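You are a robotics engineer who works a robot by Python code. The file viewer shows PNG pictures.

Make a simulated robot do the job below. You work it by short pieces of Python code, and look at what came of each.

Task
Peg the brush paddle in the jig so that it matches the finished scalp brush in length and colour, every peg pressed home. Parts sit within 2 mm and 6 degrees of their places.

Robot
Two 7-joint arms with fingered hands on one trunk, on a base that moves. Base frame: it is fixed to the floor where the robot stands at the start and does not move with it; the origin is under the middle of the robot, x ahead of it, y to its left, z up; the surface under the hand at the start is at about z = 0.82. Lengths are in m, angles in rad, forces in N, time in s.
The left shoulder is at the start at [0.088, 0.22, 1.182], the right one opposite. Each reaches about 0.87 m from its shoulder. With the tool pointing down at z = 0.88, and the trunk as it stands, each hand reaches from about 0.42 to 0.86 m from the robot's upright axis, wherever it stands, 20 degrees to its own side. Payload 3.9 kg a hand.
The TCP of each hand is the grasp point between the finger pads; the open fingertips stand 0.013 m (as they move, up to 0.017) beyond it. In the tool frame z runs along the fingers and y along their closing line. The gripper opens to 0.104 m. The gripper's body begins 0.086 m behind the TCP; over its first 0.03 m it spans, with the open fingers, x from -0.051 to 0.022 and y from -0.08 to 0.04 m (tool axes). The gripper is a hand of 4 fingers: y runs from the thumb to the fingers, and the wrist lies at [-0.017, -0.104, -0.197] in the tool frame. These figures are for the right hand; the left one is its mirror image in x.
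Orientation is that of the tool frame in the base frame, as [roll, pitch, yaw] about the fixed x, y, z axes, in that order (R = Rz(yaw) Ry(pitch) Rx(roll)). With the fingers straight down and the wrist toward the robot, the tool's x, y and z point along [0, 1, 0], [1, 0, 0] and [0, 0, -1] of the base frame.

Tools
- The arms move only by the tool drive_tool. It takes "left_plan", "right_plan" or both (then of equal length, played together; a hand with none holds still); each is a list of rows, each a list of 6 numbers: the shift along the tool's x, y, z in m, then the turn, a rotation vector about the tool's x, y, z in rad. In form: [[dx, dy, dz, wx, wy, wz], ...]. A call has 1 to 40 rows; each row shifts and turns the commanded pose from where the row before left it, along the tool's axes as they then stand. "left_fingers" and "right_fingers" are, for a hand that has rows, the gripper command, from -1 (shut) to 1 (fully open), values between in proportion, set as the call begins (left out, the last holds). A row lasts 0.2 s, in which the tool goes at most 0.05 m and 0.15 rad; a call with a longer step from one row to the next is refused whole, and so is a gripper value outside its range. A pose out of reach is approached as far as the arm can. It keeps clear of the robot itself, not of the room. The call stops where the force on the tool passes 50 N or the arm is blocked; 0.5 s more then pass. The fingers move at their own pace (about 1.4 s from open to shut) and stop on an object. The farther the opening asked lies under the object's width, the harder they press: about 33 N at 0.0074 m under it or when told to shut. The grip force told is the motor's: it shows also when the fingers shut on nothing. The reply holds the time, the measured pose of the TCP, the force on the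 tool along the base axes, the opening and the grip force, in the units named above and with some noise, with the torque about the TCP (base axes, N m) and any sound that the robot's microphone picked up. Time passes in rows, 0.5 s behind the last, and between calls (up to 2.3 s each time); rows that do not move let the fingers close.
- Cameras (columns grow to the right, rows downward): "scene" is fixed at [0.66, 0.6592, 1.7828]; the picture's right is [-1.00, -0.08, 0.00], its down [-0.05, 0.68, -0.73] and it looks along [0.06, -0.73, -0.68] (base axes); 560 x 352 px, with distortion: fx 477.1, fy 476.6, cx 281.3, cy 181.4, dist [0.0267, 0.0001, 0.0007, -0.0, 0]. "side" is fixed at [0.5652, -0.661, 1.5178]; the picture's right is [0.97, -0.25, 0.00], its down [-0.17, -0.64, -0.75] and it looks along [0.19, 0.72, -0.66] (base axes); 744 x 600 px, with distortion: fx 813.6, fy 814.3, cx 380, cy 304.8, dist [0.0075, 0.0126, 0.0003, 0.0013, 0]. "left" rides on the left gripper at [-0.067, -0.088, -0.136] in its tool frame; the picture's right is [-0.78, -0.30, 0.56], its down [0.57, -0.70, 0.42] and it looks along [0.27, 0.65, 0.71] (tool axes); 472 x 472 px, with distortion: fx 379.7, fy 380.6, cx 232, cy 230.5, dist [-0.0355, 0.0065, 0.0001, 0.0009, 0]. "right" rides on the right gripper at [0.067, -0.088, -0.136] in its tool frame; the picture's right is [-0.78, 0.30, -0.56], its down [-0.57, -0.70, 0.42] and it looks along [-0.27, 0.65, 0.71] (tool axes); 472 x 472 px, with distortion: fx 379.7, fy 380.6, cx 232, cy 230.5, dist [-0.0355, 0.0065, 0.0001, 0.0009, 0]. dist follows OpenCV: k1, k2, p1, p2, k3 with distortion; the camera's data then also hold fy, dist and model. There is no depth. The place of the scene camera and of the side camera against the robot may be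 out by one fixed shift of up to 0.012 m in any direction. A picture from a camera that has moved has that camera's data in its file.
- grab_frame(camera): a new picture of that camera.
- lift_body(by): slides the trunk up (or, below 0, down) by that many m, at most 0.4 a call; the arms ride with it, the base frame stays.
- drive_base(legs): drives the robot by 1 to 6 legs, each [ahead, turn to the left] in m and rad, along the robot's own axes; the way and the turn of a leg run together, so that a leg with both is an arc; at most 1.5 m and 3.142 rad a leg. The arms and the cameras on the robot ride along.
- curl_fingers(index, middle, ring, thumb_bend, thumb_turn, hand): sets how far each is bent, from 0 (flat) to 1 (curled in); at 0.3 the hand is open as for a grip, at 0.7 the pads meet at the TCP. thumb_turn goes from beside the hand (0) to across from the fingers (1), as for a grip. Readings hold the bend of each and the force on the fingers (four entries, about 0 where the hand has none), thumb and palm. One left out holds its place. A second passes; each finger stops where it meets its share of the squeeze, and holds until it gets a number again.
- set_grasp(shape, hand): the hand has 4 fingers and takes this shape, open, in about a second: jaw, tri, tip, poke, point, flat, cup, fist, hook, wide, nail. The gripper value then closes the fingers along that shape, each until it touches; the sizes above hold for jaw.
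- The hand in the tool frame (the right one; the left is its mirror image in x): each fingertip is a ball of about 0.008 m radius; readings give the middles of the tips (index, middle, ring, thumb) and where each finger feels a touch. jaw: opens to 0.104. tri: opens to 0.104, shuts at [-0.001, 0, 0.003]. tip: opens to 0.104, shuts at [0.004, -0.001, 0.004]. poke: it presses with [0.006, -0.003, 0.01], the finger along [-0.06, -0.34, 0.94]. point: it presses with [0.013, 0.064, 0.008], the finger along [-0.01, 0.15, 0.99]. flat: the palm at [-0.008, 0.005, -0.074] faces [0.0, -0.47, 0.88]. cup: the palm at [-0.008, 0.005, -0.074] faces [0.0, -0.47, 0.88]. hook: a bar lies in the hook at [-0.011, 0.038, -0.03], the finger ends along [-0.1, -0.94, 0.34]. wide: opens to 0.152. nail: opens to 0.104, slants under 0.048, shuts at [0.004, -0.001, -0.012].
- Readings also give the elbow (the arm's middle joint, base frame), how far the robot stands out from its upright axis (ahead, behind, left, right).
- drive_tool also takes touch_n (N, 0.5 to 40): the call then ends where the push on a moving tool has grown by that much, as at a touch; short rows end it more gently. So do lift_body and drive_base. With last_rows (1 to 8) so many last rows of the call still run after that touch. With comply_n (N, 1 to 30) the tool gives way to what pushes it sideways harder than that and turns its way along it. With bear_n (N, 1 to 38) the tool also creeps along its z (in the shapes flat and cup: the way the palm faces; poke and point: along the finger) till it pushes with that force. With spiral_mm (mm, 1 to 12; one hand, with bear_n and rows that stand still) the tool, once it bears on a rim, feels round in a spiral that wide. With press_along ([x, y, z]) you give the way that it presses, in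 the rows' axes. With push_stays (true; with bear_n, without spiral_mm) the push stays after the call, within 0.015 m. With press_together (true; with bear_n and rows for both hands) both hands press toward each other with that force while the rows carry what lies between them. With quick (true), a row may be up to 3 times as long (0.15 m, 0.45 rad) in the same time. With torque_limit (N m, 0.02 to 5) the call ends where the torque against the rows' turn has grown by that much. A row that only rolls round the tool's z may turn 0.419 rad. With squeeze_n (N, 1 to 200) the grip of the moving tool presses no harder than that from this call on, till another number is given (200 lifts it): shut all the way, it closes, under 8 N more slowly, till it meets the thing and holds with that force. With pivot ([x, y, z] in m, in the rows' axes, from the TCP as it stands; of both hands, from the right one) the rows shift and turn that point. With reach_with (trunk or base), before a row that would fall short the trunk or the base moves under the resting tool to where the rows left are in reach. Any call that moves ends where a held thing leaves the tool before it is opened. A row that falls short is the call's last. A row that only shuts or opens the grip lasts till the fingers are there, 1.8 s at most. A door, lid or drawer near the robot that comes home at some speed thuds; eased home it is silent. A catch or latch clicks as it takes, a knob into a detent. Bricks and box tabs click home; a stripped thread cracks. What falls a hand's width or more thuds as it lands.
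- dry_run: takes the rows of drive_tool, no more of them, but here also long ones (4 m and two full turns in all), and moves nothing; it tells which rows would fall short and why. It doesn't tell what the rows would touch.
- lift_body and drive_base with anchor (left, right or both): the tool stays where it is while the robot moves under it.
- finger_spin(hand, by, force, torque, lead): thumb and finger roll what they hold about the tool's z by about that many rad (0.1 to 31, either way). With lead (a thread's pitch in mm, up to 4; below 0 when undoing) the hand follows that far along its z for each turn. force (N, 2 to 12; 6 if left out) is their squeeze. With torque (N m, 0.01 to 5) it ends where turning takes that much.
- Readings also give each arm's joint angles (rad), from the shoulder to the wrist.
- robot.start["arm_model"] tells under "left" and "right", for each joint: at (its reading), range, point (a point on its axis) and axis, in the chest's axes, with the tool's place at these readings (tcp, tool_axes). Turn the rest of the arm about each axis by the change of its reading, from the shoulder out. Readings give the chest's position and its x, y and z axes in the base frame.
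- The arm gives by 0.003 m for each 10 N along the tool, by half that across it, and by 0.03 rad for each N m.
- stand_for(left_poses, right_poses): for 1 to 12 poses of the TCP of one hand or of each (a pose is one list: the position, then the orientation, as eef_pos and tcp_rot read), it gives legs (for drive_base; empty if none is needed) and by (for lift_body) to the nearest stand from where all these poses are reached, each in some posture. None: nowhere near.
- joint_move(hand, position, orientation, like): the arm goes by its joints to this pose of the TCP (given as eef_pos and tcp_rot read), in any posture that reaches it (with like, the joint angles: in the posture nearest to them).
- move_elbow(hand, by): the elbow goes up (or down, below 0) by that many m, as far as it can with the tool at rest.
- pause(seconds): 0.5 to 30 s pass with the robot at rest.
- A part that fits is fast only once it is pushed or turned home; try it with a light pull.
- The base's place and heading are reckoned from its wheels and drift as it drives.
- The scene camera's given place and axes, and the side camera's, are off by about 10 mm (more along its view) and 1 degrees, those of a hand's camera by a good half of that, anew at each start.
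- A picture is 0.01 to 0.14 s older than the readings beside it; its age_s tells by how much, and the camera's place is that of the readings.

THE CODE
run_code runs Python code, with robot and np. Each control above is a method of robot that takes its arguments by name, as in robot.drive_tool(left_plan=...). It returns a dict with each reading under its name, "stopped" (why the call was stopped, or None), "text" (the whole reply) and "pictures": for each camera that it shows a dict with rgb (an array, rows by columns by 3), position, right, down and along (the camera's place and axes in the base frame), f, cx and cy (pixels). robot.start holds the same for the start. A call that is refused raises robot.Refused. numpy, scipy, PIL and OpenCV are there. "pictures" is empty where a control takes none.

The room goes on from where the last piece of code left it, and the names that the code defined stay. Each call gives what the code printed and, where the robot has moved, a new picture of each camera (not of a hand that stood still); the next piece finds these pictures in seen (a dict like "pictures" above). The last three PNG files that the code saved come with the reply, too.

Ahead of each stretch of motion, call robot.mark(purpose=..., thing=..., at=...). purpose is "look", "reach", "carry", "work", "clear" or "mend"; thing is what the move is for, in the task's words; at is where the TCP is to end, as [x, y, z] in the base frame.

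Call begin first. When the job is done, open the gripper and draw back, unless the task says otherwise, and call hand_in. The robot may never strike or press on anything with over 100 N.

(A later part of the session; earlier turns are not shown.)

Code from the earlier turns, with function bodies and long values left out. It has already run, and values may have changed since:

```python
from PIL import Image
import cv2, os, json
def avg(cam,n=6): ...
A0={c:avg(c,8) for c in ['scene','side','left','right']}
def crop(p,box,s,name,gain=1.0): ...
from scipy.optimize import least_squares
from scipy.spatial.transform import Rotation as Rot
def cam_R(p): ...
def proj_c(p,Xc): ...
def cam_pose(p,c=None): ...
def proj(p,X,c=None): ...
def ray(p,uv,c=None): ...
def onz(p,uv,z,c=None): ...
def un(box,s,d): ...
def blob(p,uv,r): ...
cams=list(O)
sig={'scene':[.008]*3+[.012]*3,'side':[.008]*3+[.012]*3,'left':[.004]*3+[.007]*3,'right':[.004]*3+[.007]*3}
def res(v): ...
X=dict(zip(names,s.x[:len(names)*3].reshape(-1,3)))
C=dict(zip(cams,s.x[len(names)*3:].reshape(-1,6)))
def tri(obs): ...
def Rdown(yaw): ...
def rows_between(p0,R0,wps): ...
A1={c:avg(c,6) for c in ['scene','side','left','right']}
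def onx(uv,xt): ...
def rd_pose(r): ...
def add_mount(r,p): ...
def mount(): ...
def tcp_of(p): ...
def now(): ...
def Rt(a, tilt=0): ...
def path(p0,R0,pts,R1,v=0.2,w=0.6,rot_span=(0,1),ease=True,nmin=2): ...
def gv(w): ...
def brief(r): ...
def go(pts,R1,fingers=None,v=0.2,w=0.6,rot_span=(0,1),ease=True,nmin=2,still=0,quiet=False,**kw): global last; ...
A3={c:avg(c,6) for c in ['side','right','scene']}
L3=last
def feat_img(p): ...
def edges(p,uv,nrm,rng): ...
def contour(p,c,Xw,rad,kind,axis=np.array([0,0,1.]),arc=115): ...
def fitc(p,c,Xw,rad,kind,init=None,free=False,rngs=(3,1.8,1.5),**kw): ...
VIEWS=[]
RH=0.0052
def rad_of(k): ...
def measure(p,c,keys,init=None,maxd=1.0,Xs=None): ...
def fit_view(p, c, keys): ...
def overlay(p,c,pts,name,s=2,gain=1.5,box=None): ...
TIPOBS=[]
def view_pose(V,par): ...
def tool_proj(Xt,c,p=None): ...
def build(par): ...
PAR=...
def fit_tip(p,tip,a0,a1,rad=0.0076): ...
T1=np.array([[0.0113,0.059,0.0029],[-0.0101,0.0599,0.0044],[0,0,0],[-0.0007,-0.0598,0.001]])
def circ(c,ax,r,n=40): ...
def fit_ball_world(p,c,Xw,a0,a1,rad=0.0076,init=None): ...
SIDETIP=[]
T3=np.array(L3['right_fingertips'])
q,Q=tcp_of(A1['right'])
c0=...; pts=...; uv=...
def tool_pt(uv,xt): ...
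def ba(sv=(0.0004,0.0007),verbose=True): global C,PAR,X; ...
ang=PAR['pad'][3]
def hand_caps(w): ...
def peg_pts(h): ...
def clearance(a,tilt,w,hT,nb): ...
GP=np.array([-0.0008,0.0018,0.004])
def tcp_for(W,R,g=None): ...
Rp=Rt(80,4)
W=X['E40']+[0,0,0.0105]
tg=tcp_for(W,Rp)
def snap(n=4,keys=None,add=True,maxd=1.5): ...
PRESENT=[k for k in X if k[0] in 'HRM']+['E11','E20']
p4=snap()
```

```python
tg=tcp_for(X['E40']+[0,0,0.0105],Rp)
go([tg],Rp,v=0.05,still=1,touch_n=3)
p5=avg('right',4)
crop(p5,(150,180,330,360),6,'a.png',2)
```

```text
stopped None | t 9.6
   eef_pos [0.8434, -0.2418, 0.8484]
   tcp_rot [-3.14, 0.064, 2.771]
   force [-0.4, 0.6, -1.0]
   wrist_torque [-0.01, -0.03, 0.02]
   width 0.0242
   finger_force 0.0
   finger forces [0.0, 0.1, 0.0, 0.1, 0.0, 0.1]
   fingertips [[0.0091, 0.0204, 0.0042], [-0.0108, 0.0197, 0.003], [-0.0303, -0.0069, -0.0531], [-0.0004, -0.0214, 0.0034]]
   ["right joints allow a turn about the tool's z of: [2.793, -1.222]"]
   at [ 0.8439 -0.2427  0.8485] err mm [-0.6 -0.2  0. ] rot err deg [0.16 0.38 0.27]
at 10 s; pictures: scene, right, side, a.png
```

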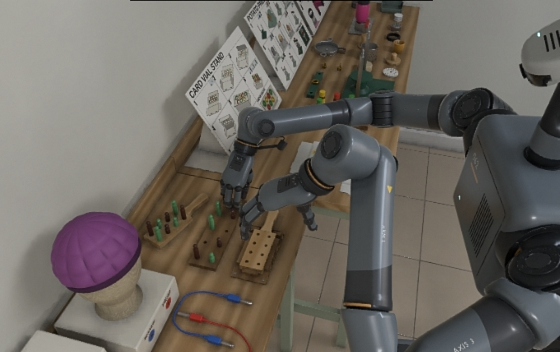

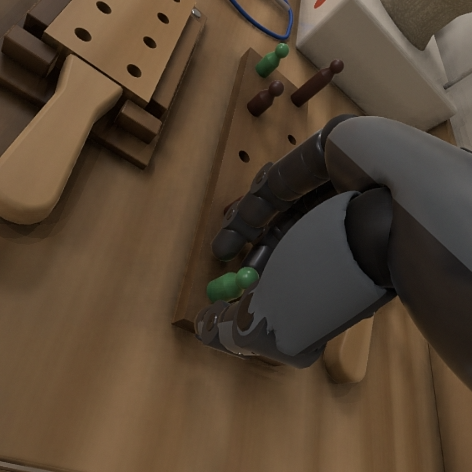

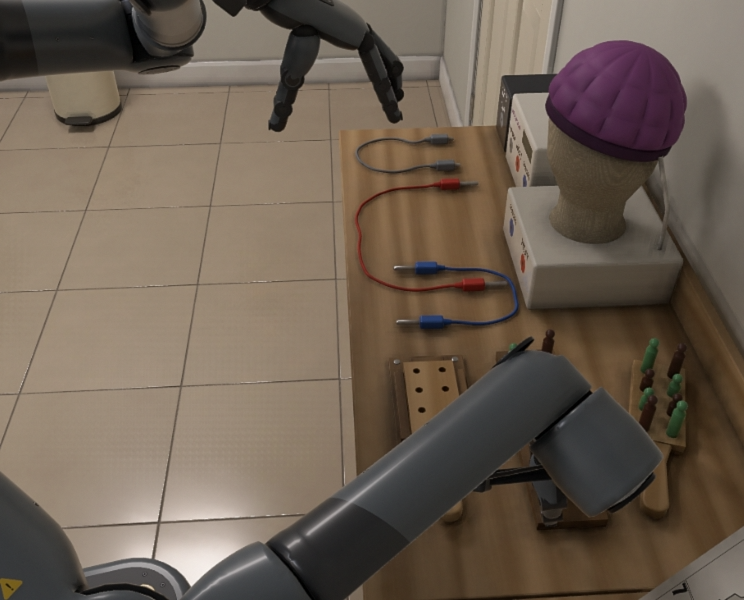

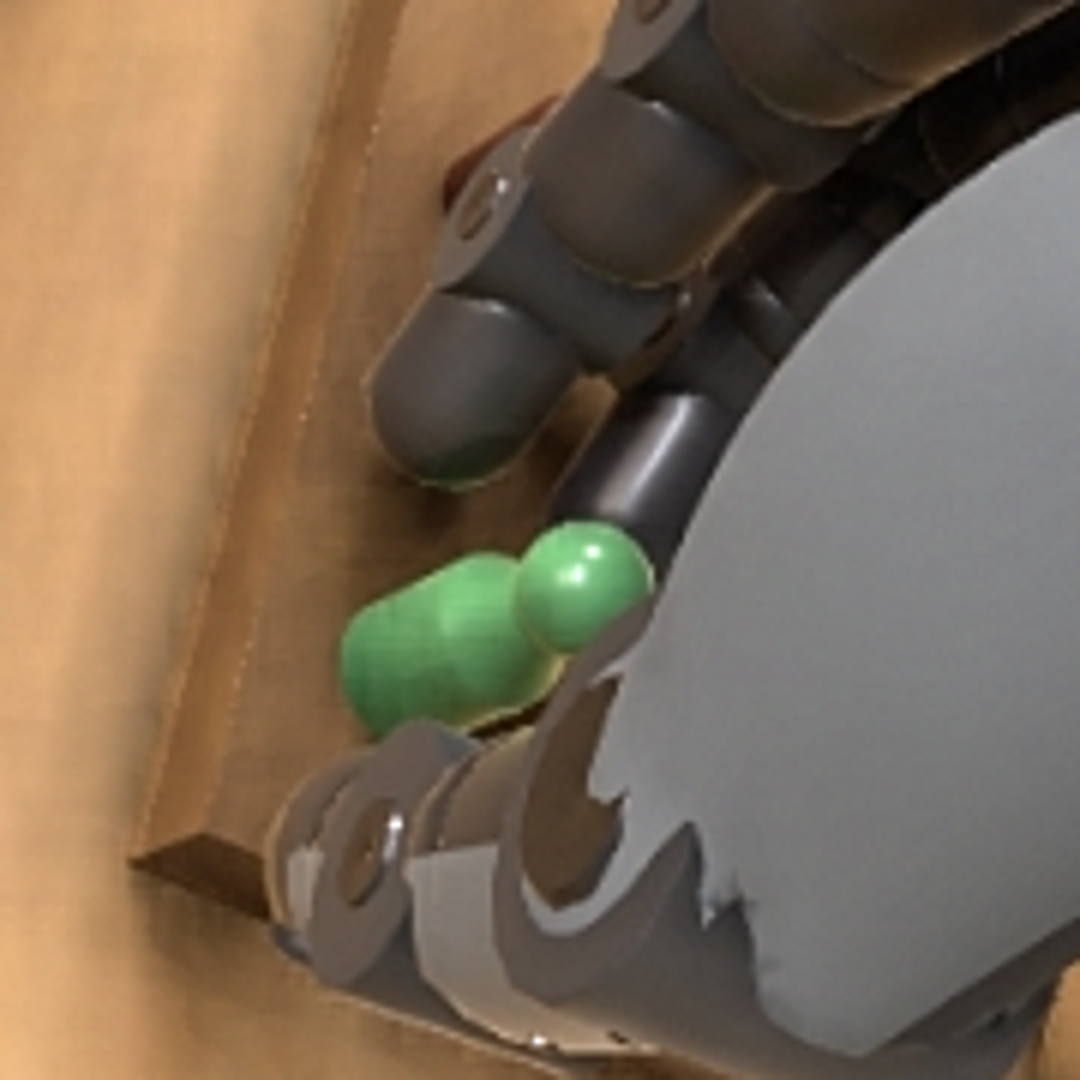

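```python
last=robot.drive_tool(right_plan=[[0.]*6],right_fingers=-1,squeeze_n=15); brief(last); print(last['text'][-600:])
p6=avg('right',4); add_mount(last,p6); print(tcp_of(p6)[0])
crop(p6,(150,180,330,360),6,'a.png',2)
```

```text
stopped None | t 10.9
   eef_pos [0.8435, -0.242, 0.8484]
   tcp_rot [-3.14, 0.064, 2.771]
   force [-1.0, -0.5, -0.3]
   wrist_torque [-0.01, 0.0, -0.01]
   width 0.005
   finger_force 15.0
   finger forces [4.0, 4.8, 0.0, 0.1, 9.6, 0.0]
   fingertips [[0.0079, 0.0107, 0.0033], [-0.0108, 0.0128, 0.0026], [-0.0292, -0.0074, -0.0561], [0.0004, -0.0098, 0.0033]]
   ["right joints allow a turn about the tool's z of: [2.793, -1.222]"]
28, 0.0026], [-0.0292, -0.0074, -0.0561], [0.0004, -0.0098, 0.0033]]
right_touch: [[0.0023, 0.0067, 0.0038], [-0.0066, 0.0088, 0.003], -, [-0.0008, -0.002, 0.0026]]
right_joint angles: [0.677, 0.901, -0.572, 1.471, 1.504, -1.164, -0.834]
right_elbow: [0.4654, -0.4185, 1.0513]
right joints allow a turn about the tool's z of: [2.793, -1.222]
trunk travel left (down, up): [-0.625, 0.315]
robot x, y, heading: [0.2063, -0.0006, -0.003]
stands out: [0.688, 0.235, 0.44, 0.496]
chest position: [0.2076, -0.0013, 1.172]
chest axes: [[1.0, 0.0013, -0.0002], [-0.0013, 1.0, 0.0001], [0.0002, -0.0001, 1.0]]
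[ 0.8439 -0.2429  0.8485]
at 11 s; pictures: scene, right, side, a.png
```

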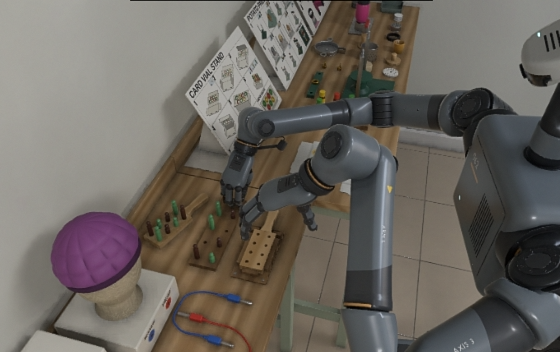

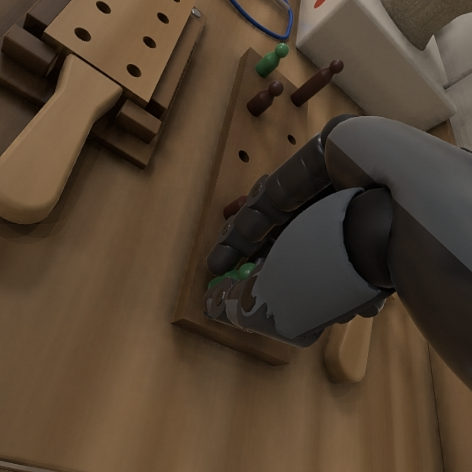

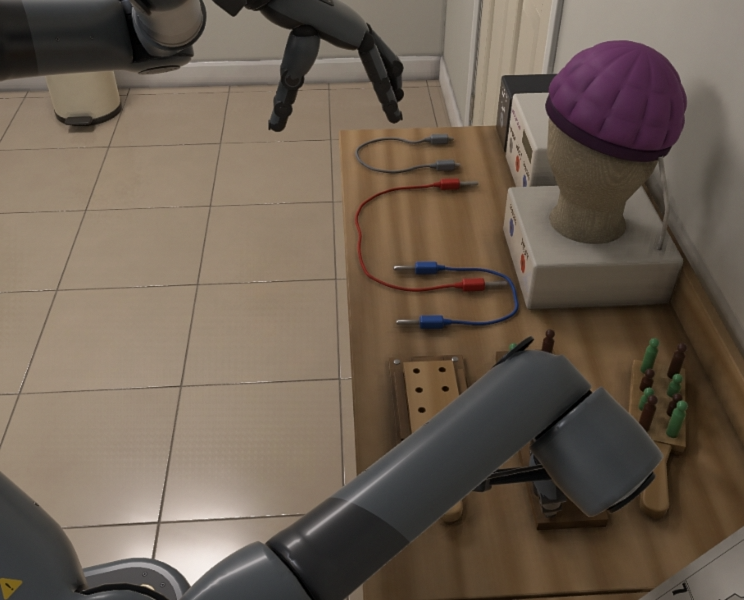

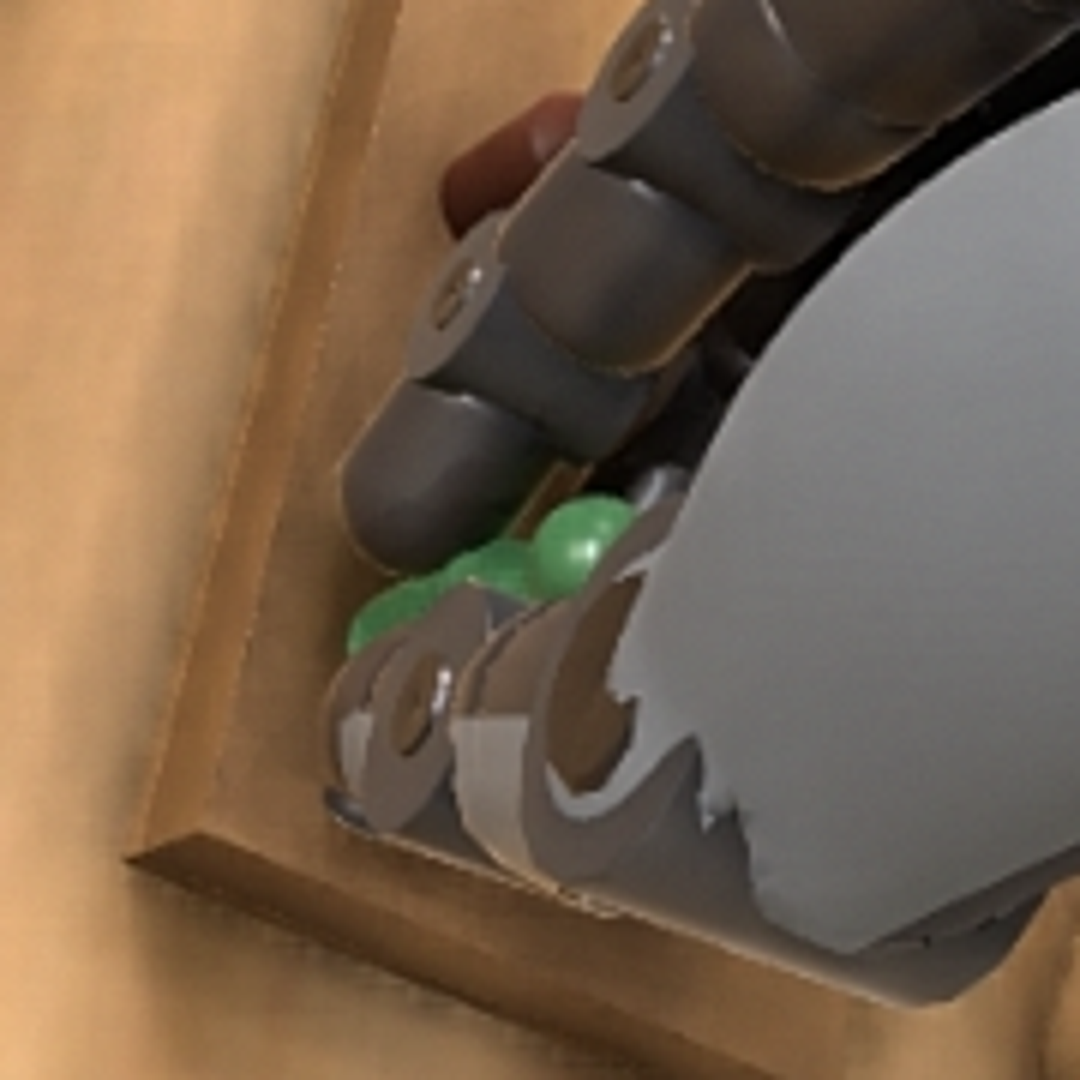

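```python
q,Q=now()
robot.mark(purpose="carry",thing="short green peg",at=[float(a) for a in X['H20']+[0,0,0.014]])
go([q+Q@np.array([-0.0005,0.0006,0])+[0,0,0.012],q+[0,0,0.04]],Q,v=0.07)
print(last['right_touch'])
p7=snap()
crop(p7,(170,220,290,340),9,'a.png',2)
s7=avg('side',4); crop(s7,(490,420,620,540),8,'b.png',2)
```

```text
stopped None | t 12.3
   eef_pos [0.8454, -0.2435, 0.8871]
   tcp_rot [-3.14, 0.064, 2.771]
   force [0.6, 0.6, 1.2]
   wrist_torque [0.01, 0.01, -0.01]
   width 0.005
   finger_force 14.8
   finger forces [6.1, 7.4, 0.1, 0.0, 12.9, 0.0]
   fingertips [[0.0073, 0.0103, 0.0035], [-0.0112, 0.0111, 0.0024], [-0.0306, -0.0054, -0.0633], [0.0, -0.0084, 0.0023]]
   ["right joints allow a turn about the tool's z of: [3.491, -1.396]"]
   at [ 0.8444 -0.243   0.8874] err mm [ 0.5 -0.2 -1.2] rot err deg [-0.04 -0.09  0.01]
[[0.0029, 0.0073, 0.0041], [-0.0074, 0.0089, 0.0029], None, [-0.0012, -0.0023, 0.0021]]
shift px [-1.02  1.3 ] ['H00', 'H01', 'H10', 'H11', 'H20', 'H21', 'H30', 'H31', 'R01', 'R10', 'R30', 'E11', 'E20']
at 12 s; pictures: scene, right, side, a.png, b.png
```

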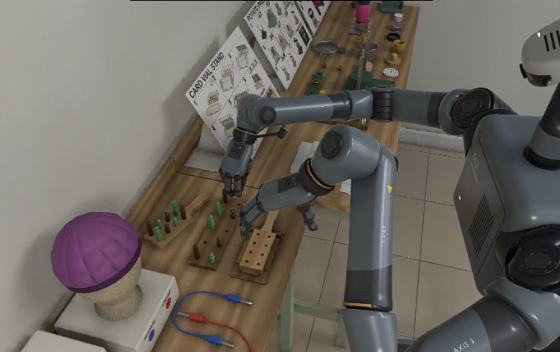

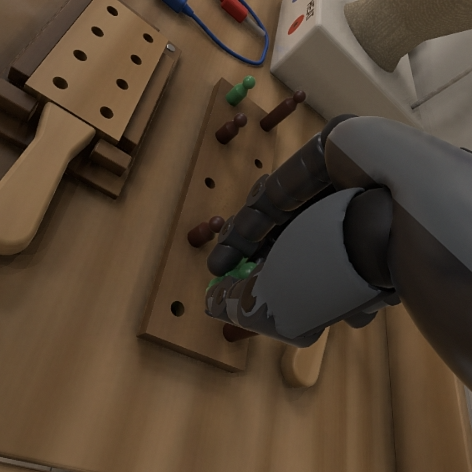

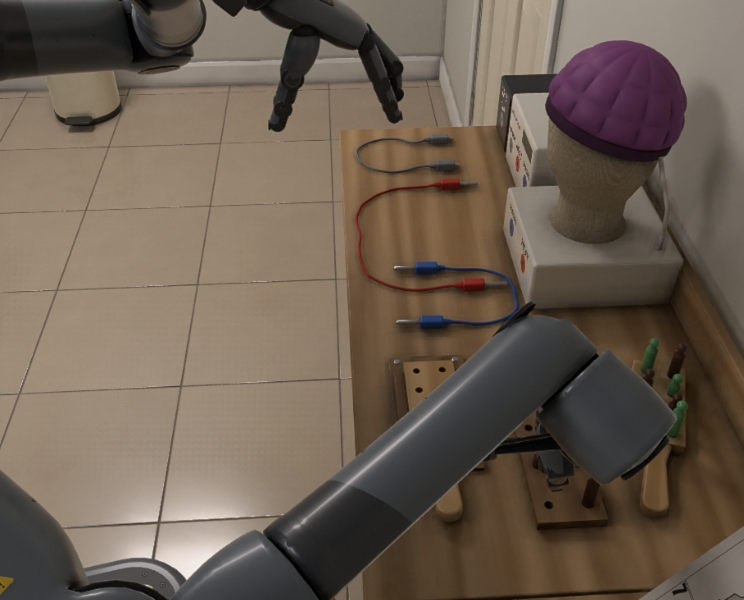

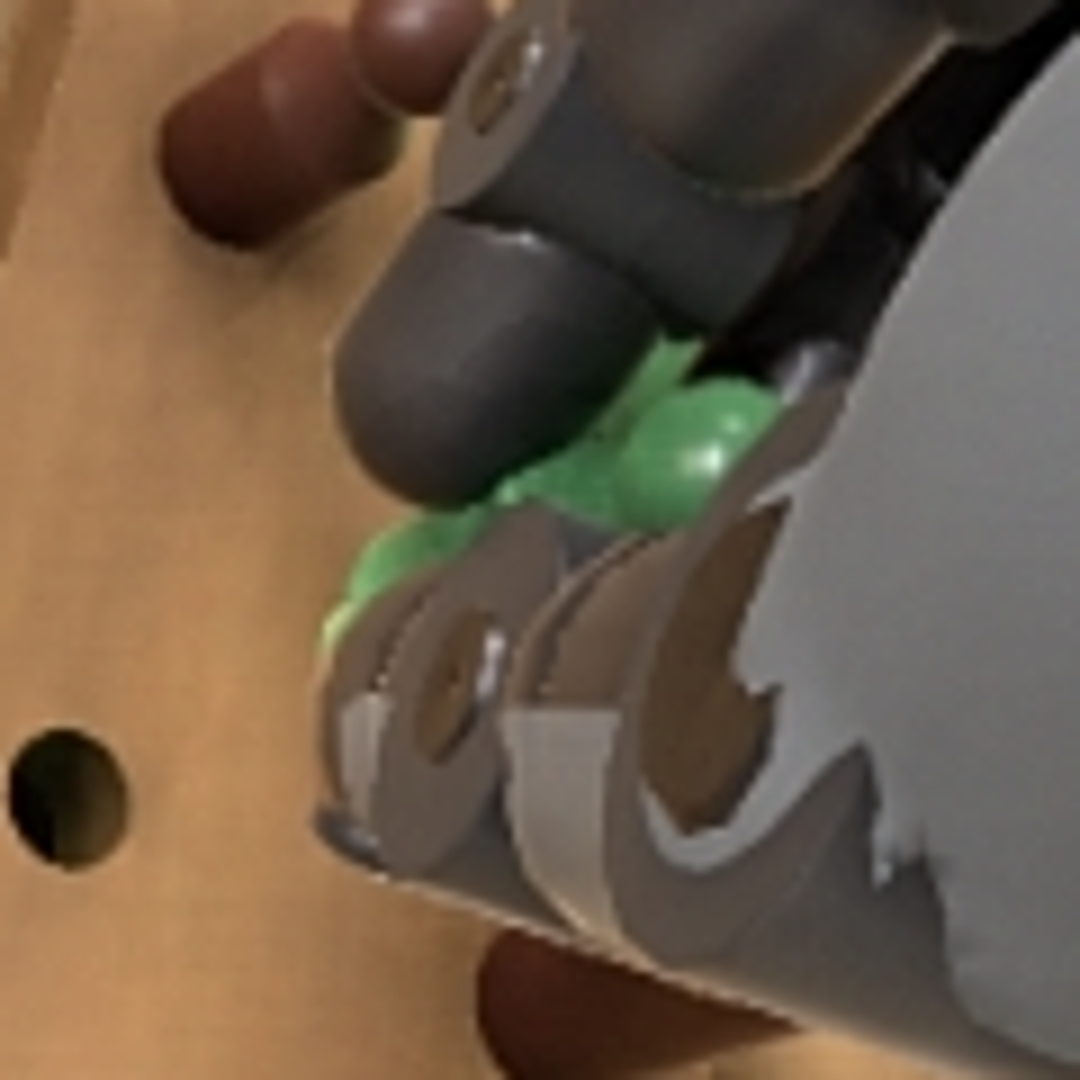

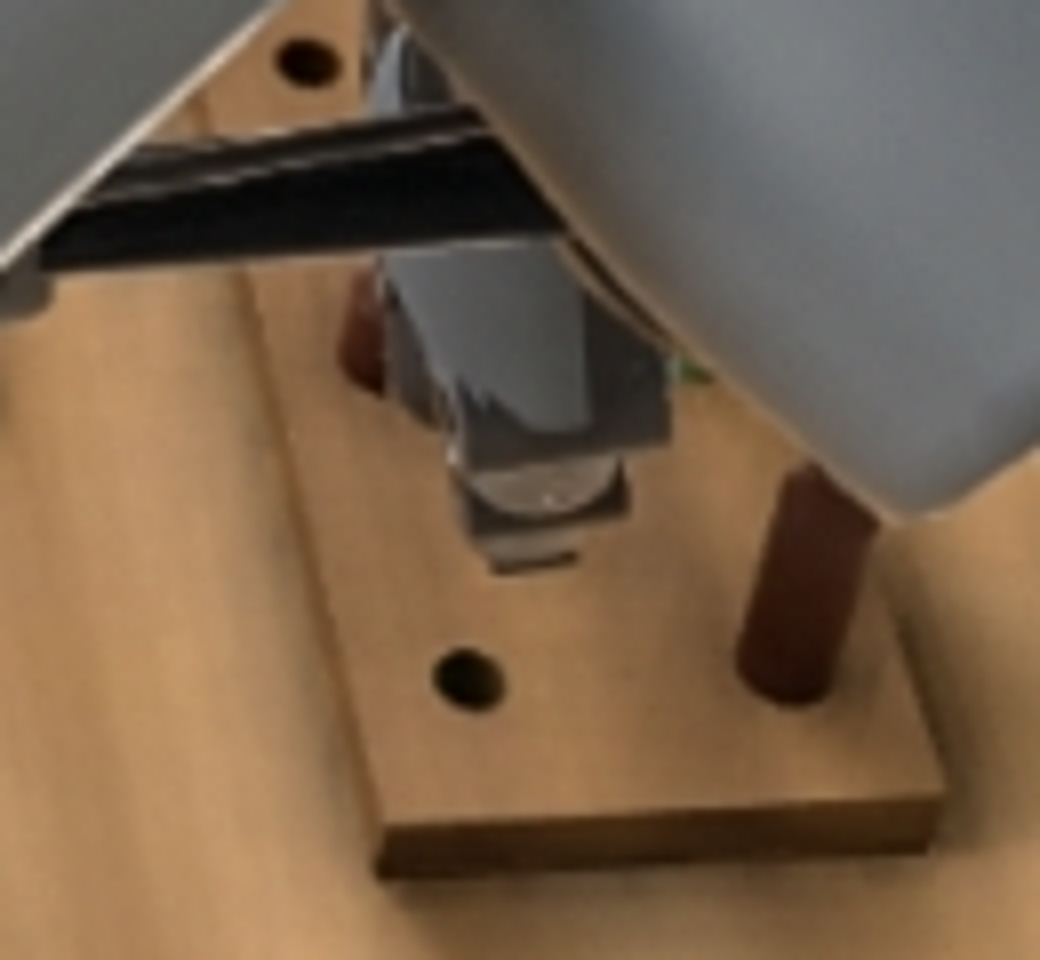

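```python
def tool_cam():
    tm,Rm=mount(); c=C['right']; return Rm@Rot.from_rotvec(c[3:]).as_matrix(),tm+Rm@c[:3]
RB=0.0064
def peg_sil(b,ax,h,stem=0.010):
    # outline points (tool frame) and inward reference points, by part
    R,t=tool_cam(); ax=ax/np.linalg.norm(ax); out={}
    Hc=b+ax*h; d=Hc-t; D=np.linalg.norm(d); d/=D; e1=ax-d*(ax@d); e1/=np.linalg.norm(e1); e2=np.cross(d,e1)
    a=np.radians(np.arange(-180,180,7.5)); out['head']=(Hc+RH*(np.cos(a)[:,None]*e1+np.sin(a)[:,None]*e2),np.tile(Hc,(len(a),1)))
    v=t-b; v-=ax*(v@ax); v/=np.linalg.norm(v); s=np.cross(ax,v)
    a=np.radians(np.arange(-85,86,7.5)); ring=np.cos(a)[:,None]*v+np.sin(a)[:,None]*s
    out['base']=(b+RB*ring,np.tile(b,(len(a),1)))
    out['stem']=(b-ax*stem+0.004*ring,np.tile(b-ax*stem,(len(a),1)))
    zs=np.arange(0.001,h-0.0105,0.001)[:,None]
    out['s+']=(b+ax*zs+RB*s,b+ax*zs); out['s-']=(b+ax*zs-RB*s,b+ax*zs)
    return out
def show_peg(p,b,ax,h,name,box=(170,220,290,340),s=9,stem=0.010,extra=[]):
    S_=peg_sil(b,ax,h,stem); pts=np.concatenate([tool_proj(v[0],C['right']) for v in S_.values()]+[np.reshape(extra,(-1,2))])
    overlay(p,None,pts,name,s,2.0,box)
q,Q=tcp_of(p5); b5=Q.T@(X['E40']-q); ax5=Q.T@[0,0,1]; print(b5,ax5)
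show_peg(p5,b5,ax5,0.0245,'a.png')
show_peg(p7,b5+[-0.001,0.001,0],ax5+[0,0.05,0],0.0245,'b.png')
```

```text
[-0.0006  0.0021  0.0145] [-0.0632 -0.0022 -0.998 ]
at 12 s; pictures: a.png, b.png
```

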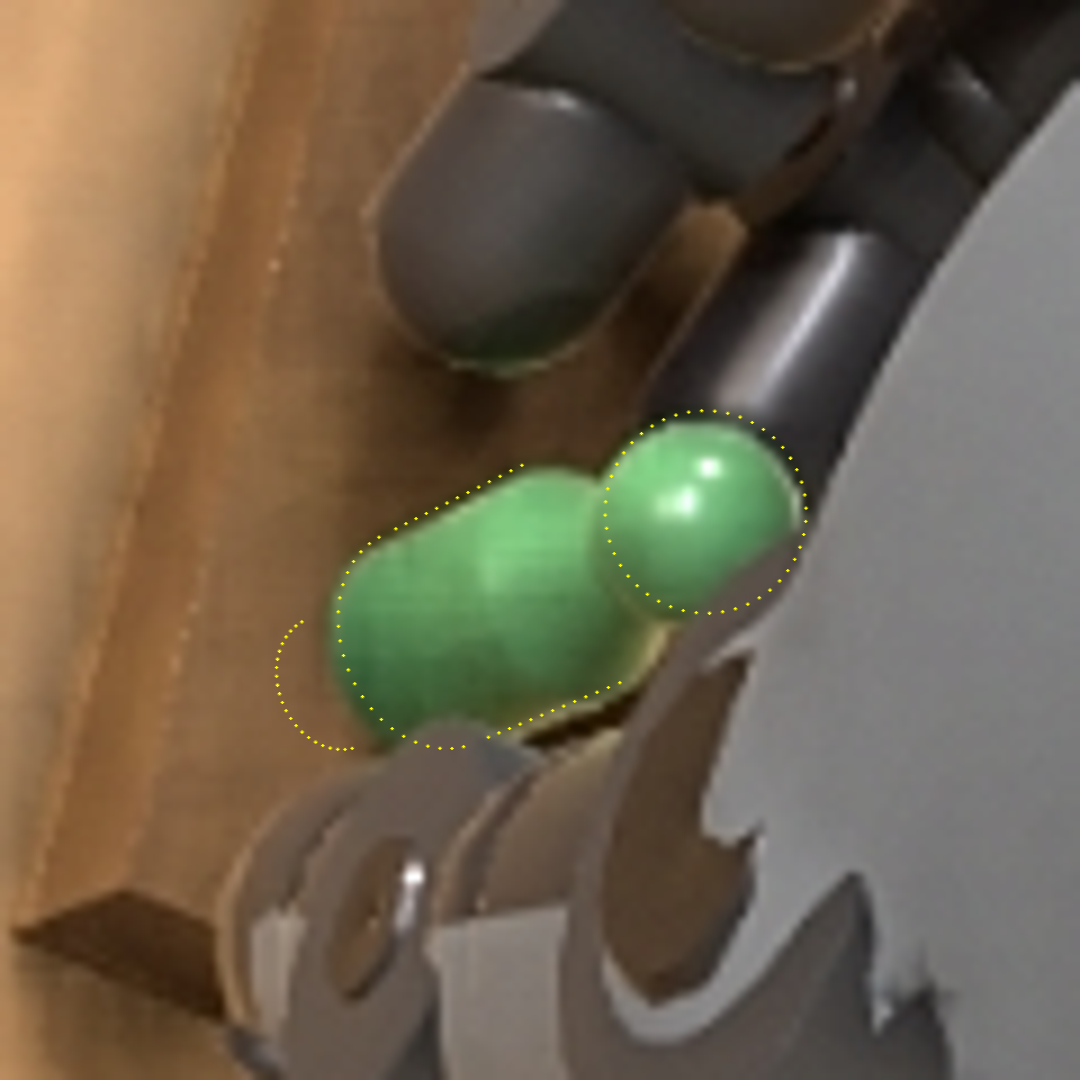

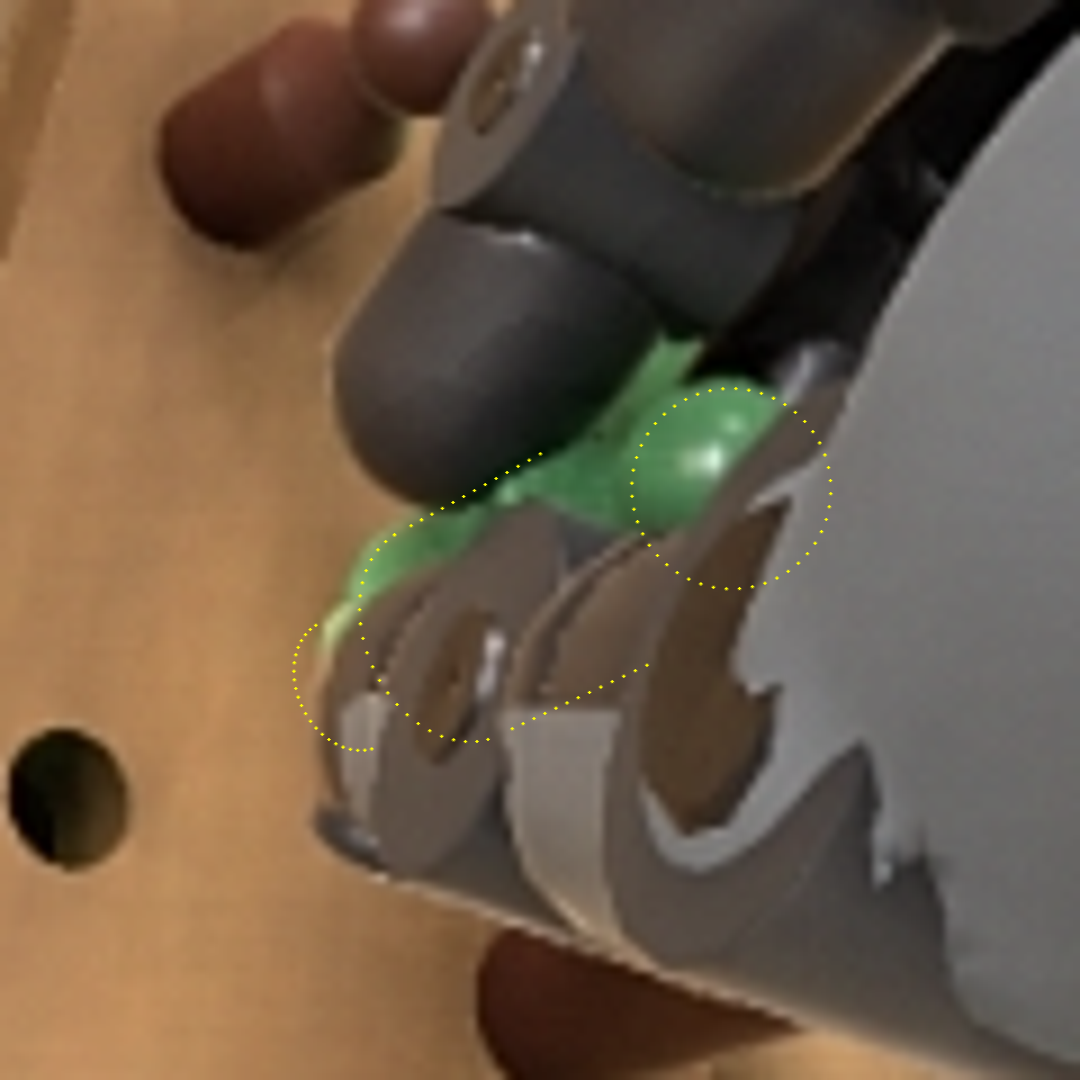

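```python
def peg_fit(p,b0,ax0,h,sel,sz=0.0004,touch=None,name='a.png',box=(170,220,290,340),s=9,rngs=(3,2,1.3),gmin=8):
    # sel: part -> (a0,a1) range of outward normal angle in the picture (deg, 180=left, 270=up)
    x=np.r_[b0,ax0[0]/-ax0[2],ax0[1]/-ax0[2]]; x0=x.copy(); c=C['right']
    def model(x):
        S_=peg_sil(x[:3],np.array([x[3],x[4],-1.]),h); return {k:(tool_proj(v[0],c),tool_proj(v[1],c)) for k,v in S_.items()}
    for rng in rngs:
        M=model(x); T=[]
        for k,(a0,a1) in sel.items():
            uv,ref=M[k]; tg=np.gradient(uv,axis=0); n=np.c_[tg[:,1],-tg[:,0]]; n/=np.linalg.norm(n,axis=1)[:,None]; n*=np.sign(((uv-ref)*n).sum(1))[:,None]
            if k[0]=='s' and k!='stem': m=(np.arange(len(uv))+1>=a0)&(np.arange(len(uv))+1<=a1)
            else: an=np.degrees(np.arctan2(n[:,1],n[:,0])); m=((an-a0)%360)<=(a1-a0)
            e,g,ok=edges(p,uv,n,rng); m&=ok&(g>gmin)
            T.append((k,m,uv+n*e[:,None],n))
        def f(x):
            M=model(x); r=[(((M[k][0]-e)*n).sum(1)[m])/0.3 for k,m,e,n in T]
            r.append((x-x0)/[.003,.003,sz,.15,.15])
            if touch is not None:
                ax=np.array([x[3],x[4],-1.]); ax/=np.linalg.norm(ax); d=np.array(touch)-x[:3]; r.append((np.linalg.norm(d-np.outer(d@ax,ax),axis=1)-0.0064)/0.001)
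            return np.concatenate(r)
        so=least_squares(f,x,loss='cauchy',f_scale=1.5,x_scale=[1e-3]*3+[.02]*2); x=so.x
    sd=np.sqrt(np.diag(np.linalg.inv(so.jac.T@so.jac)))
    ax=np.array([x[3],x[4],-1.]); ax/=np.linalg.norm(ax)
    print('base mm',np.round(x[:3]*1e3,2),'lean deg',np.round(np.degrees(x[3:]),1),'sd',np.round(sd[:3]*1e3,2),np.round(np.degrees(sd[3:]),1),'n',[int(m.sum()) for k,m,e,n in T],'med',round(np.median(abs(so.fun)),2))
    if name:
        show_peg(p,x[:3],ax,h,name,box,s,stem=0.0075); im=np.array(Image.open(name)).copy()
        for k,m,e,n in T:
            for q in e[m]: cv2.circle(im,tuple(int(round(a)) for a in (q-box[:2]+.5)*s-.5),2,(255,0,255),-1)
        Image.fromarray(im).save(name)
    return x[:3],ax
b,ax=peg_fit(p5,b5,ax5,0.0245,{'head':(150,350),'base':(140,245),'s-':(1,12),'s+':(1,12)},name=None)
b6,ax6=peg_fit(p6,b5+[-0.001,0.001,0],ax5+[0,0.06,0],0.0245,{'head':(160,290),'base':(185,245)},name='a.png')
tch=[t for t in last['right_touch'] if t is not None]
b7,ax7=peg_fit(p7,b6,ax6,0.0245,{'head':(190,295),'base':(195,245)},touch=tch,name='b.png')
```

```text
base mm [ 0.84 -1.21 10.64] lean deg [-2.1 -1.6] sd [0.28 0.44 0.78] [0.3 0.5] n [25, 14, 12, 8] med 0.32
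base mm [-0.77  2.11 14.48] lean deg [-3.3  4.2] sd [0.17 0.42 0.4 ] [0.3 1. ] n [13, 6] med 0.2
base mm [-1.09  2.18 14.63] lean deg [-3.5  5.6] sd [0.19 0.58 0.42] [0.4 1.5] n [14, 4] med 0.35
at 12 s; pictures: a.png, b.png
```

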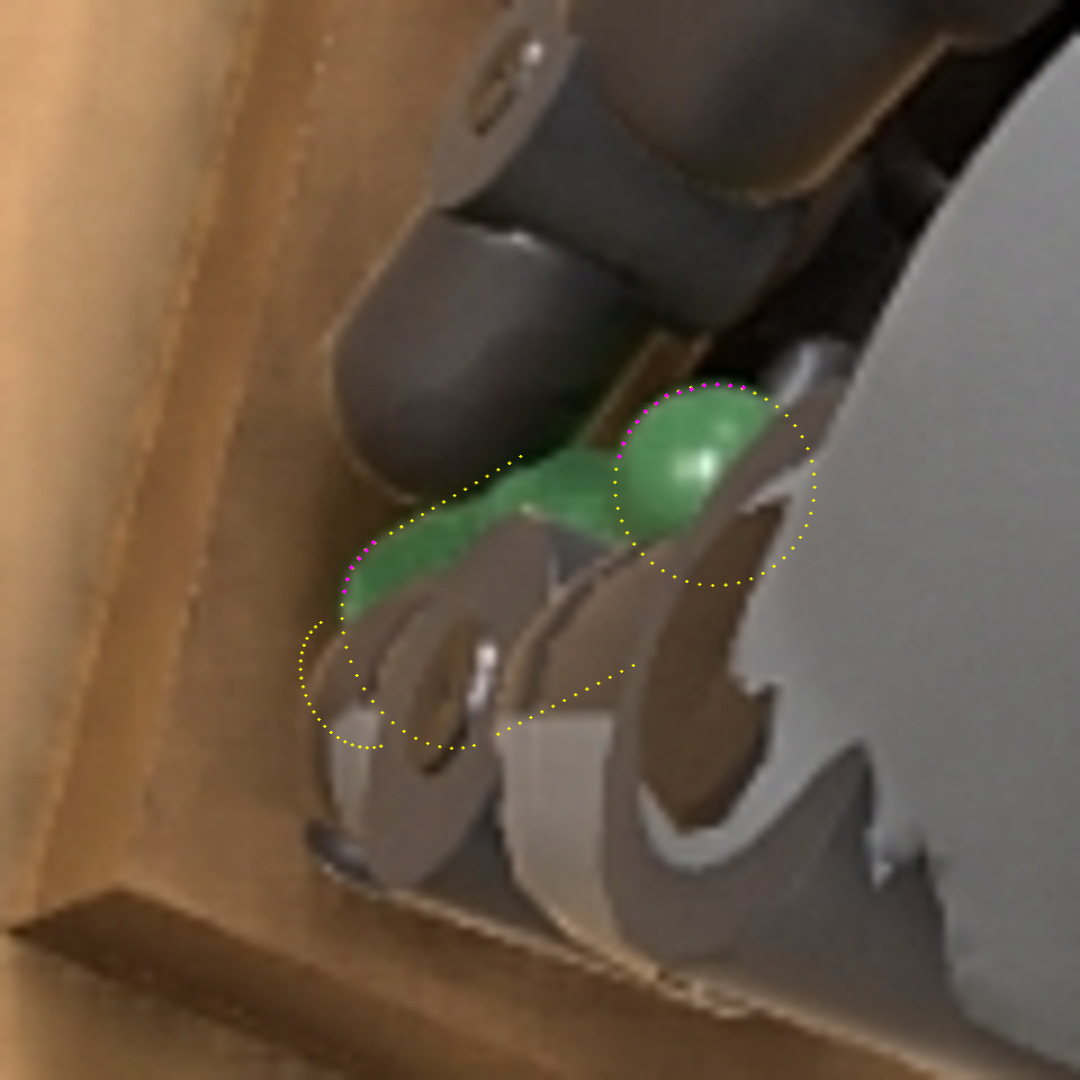

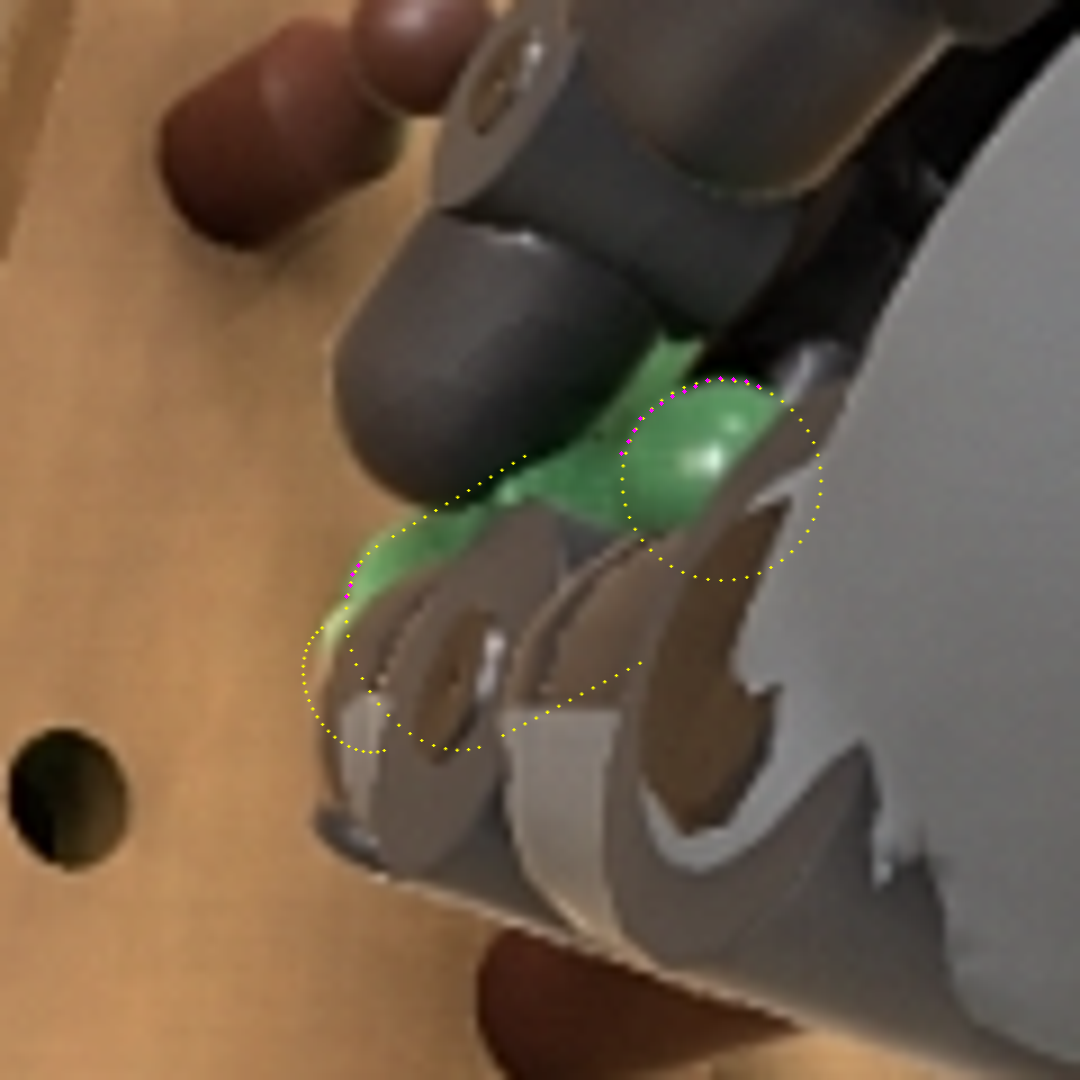

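```python
RB=0.0065
def upright(a,ax):
    R=Rt(a,0); w=R@ax; v=np.cross(w,[0,0,1.]); s=np.linalg.norm(v)
    return Rot.from_rotvec(v/s*np.arcsin(s)).as_matrix()@R
b,ax=b7,ax7
Rq=upright(45,ax); q,Q=now()
tg=X['H20']+[0,0,0.016]-Rq@b
print(q,tg)
go([q+0.45*(tg-q)*[1,1,0]+[0,0,0.012],tg+[0.004,-0.004,0.022],tg],Rq,v=0.15,w=0.7,still=1)
print(last['right_touch'])
PRESENT.remove('R40'); PRESENT.append('E40')
p8=snap(); ba()
overlay(p8,None,[v[0] for v in VIEWS[-1]['obs'].values()],'a.png')
tch=[t for t in last['right_touch'] if t is not None]
b8,ax8=peg_fit(p8,b,ax,0.0245,{'head':(175,295),'base':(195,245)},touch=tch,name='b.png')
```

```text
[ 0.8444 -0.243   0.8874] [ 0.7529 -0.0978  0.8733]
stopped None | t 14.8
   eef_pos [0.7534, -0.0993, 0.8738]
   tcp_rot [3.041, 0.062, 2.167]
   force [0.4, 0.2, 0.6]
   wrist_torque [-0.03, 0.01, 0.03]
   width 0.0051
   finger_force 15.1
   finger forces [6.6, 8.4, 0.0, 0.1, 13.0, 0.0]
   fingertips [[0.0077, 0.0097, 0.0025], [-0.0112, 0.0111, 0.0024], [-0.0306, -0.0054, -0.0633], [0.0, -0.0084, 0.0023]]
   ["right joints allow a turn about the tool's z of: [1.745, -3.665]"]
   at [ 0.7523 -0.0985  0.8746] err mm [-0.6 -0.7  1.3] rot err deg [-0.3  -0.09 -0.13]
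[[0.0033, 0.007, 0.0041], [-0.0067, 0.0084, 0.0024], None, [-0.0009, -0.002, 0.0037]]
shift px [-0.01 -0.11] ['H00', 'H01', 'H10', 'H20', 'H30', 'H31', 'R30', 'R41', 'E40']
[0.44, 0.54, 0.62, 0.42, 0.45, 0.51, 0.59, 0.49, 0.54, 0.45, 0.26, 1.85, 1.01, 0.84, 0.7, 0.67, 0.69, 0.67]
pad [ 0.7683 -0.0385  0.8428 -0.1892  0.0299  0.0299] +- [0.0005 0.0004 0.0006 0.0023 0.0001 0.0001]
rack [ 0.8839 -0.0453  0.8338 -0.1893  0.0499  0.0398] +- [0.0006 0.0005 0.0006 0.0025 0.0001 0.0001]
hh [0.0246 0.0445] +- [0.0001 0.0001]
right [ 0.0026  0.0062 -0.0083 -0.0152  0.0033  0.0008] +- [0.0004 0.0004 0.0007 0.0015 0.0011 0.0017]
[[0.2, -0.2, 0.0], [-0.2, 0.2, 0.3], [0.0, 0.6, -0.1], [0.1, -0.2, 0.1], [-0.1, -0.2, -0.4], [-0.2, 0.2, -0.0], [0.1, -0.4, -0.0], [0.1, 0.1, 0.9], [0.0, -0.1, -0.5]]
base mm [-1.3   2.78 14.73] lean deg [-2.9  4.5] sd [0.18 0.47 0.38] [0.4 1.2] n [15, 5] med 0.21
at 15 s; pictures: scene, right, side, a.png, b.png
```

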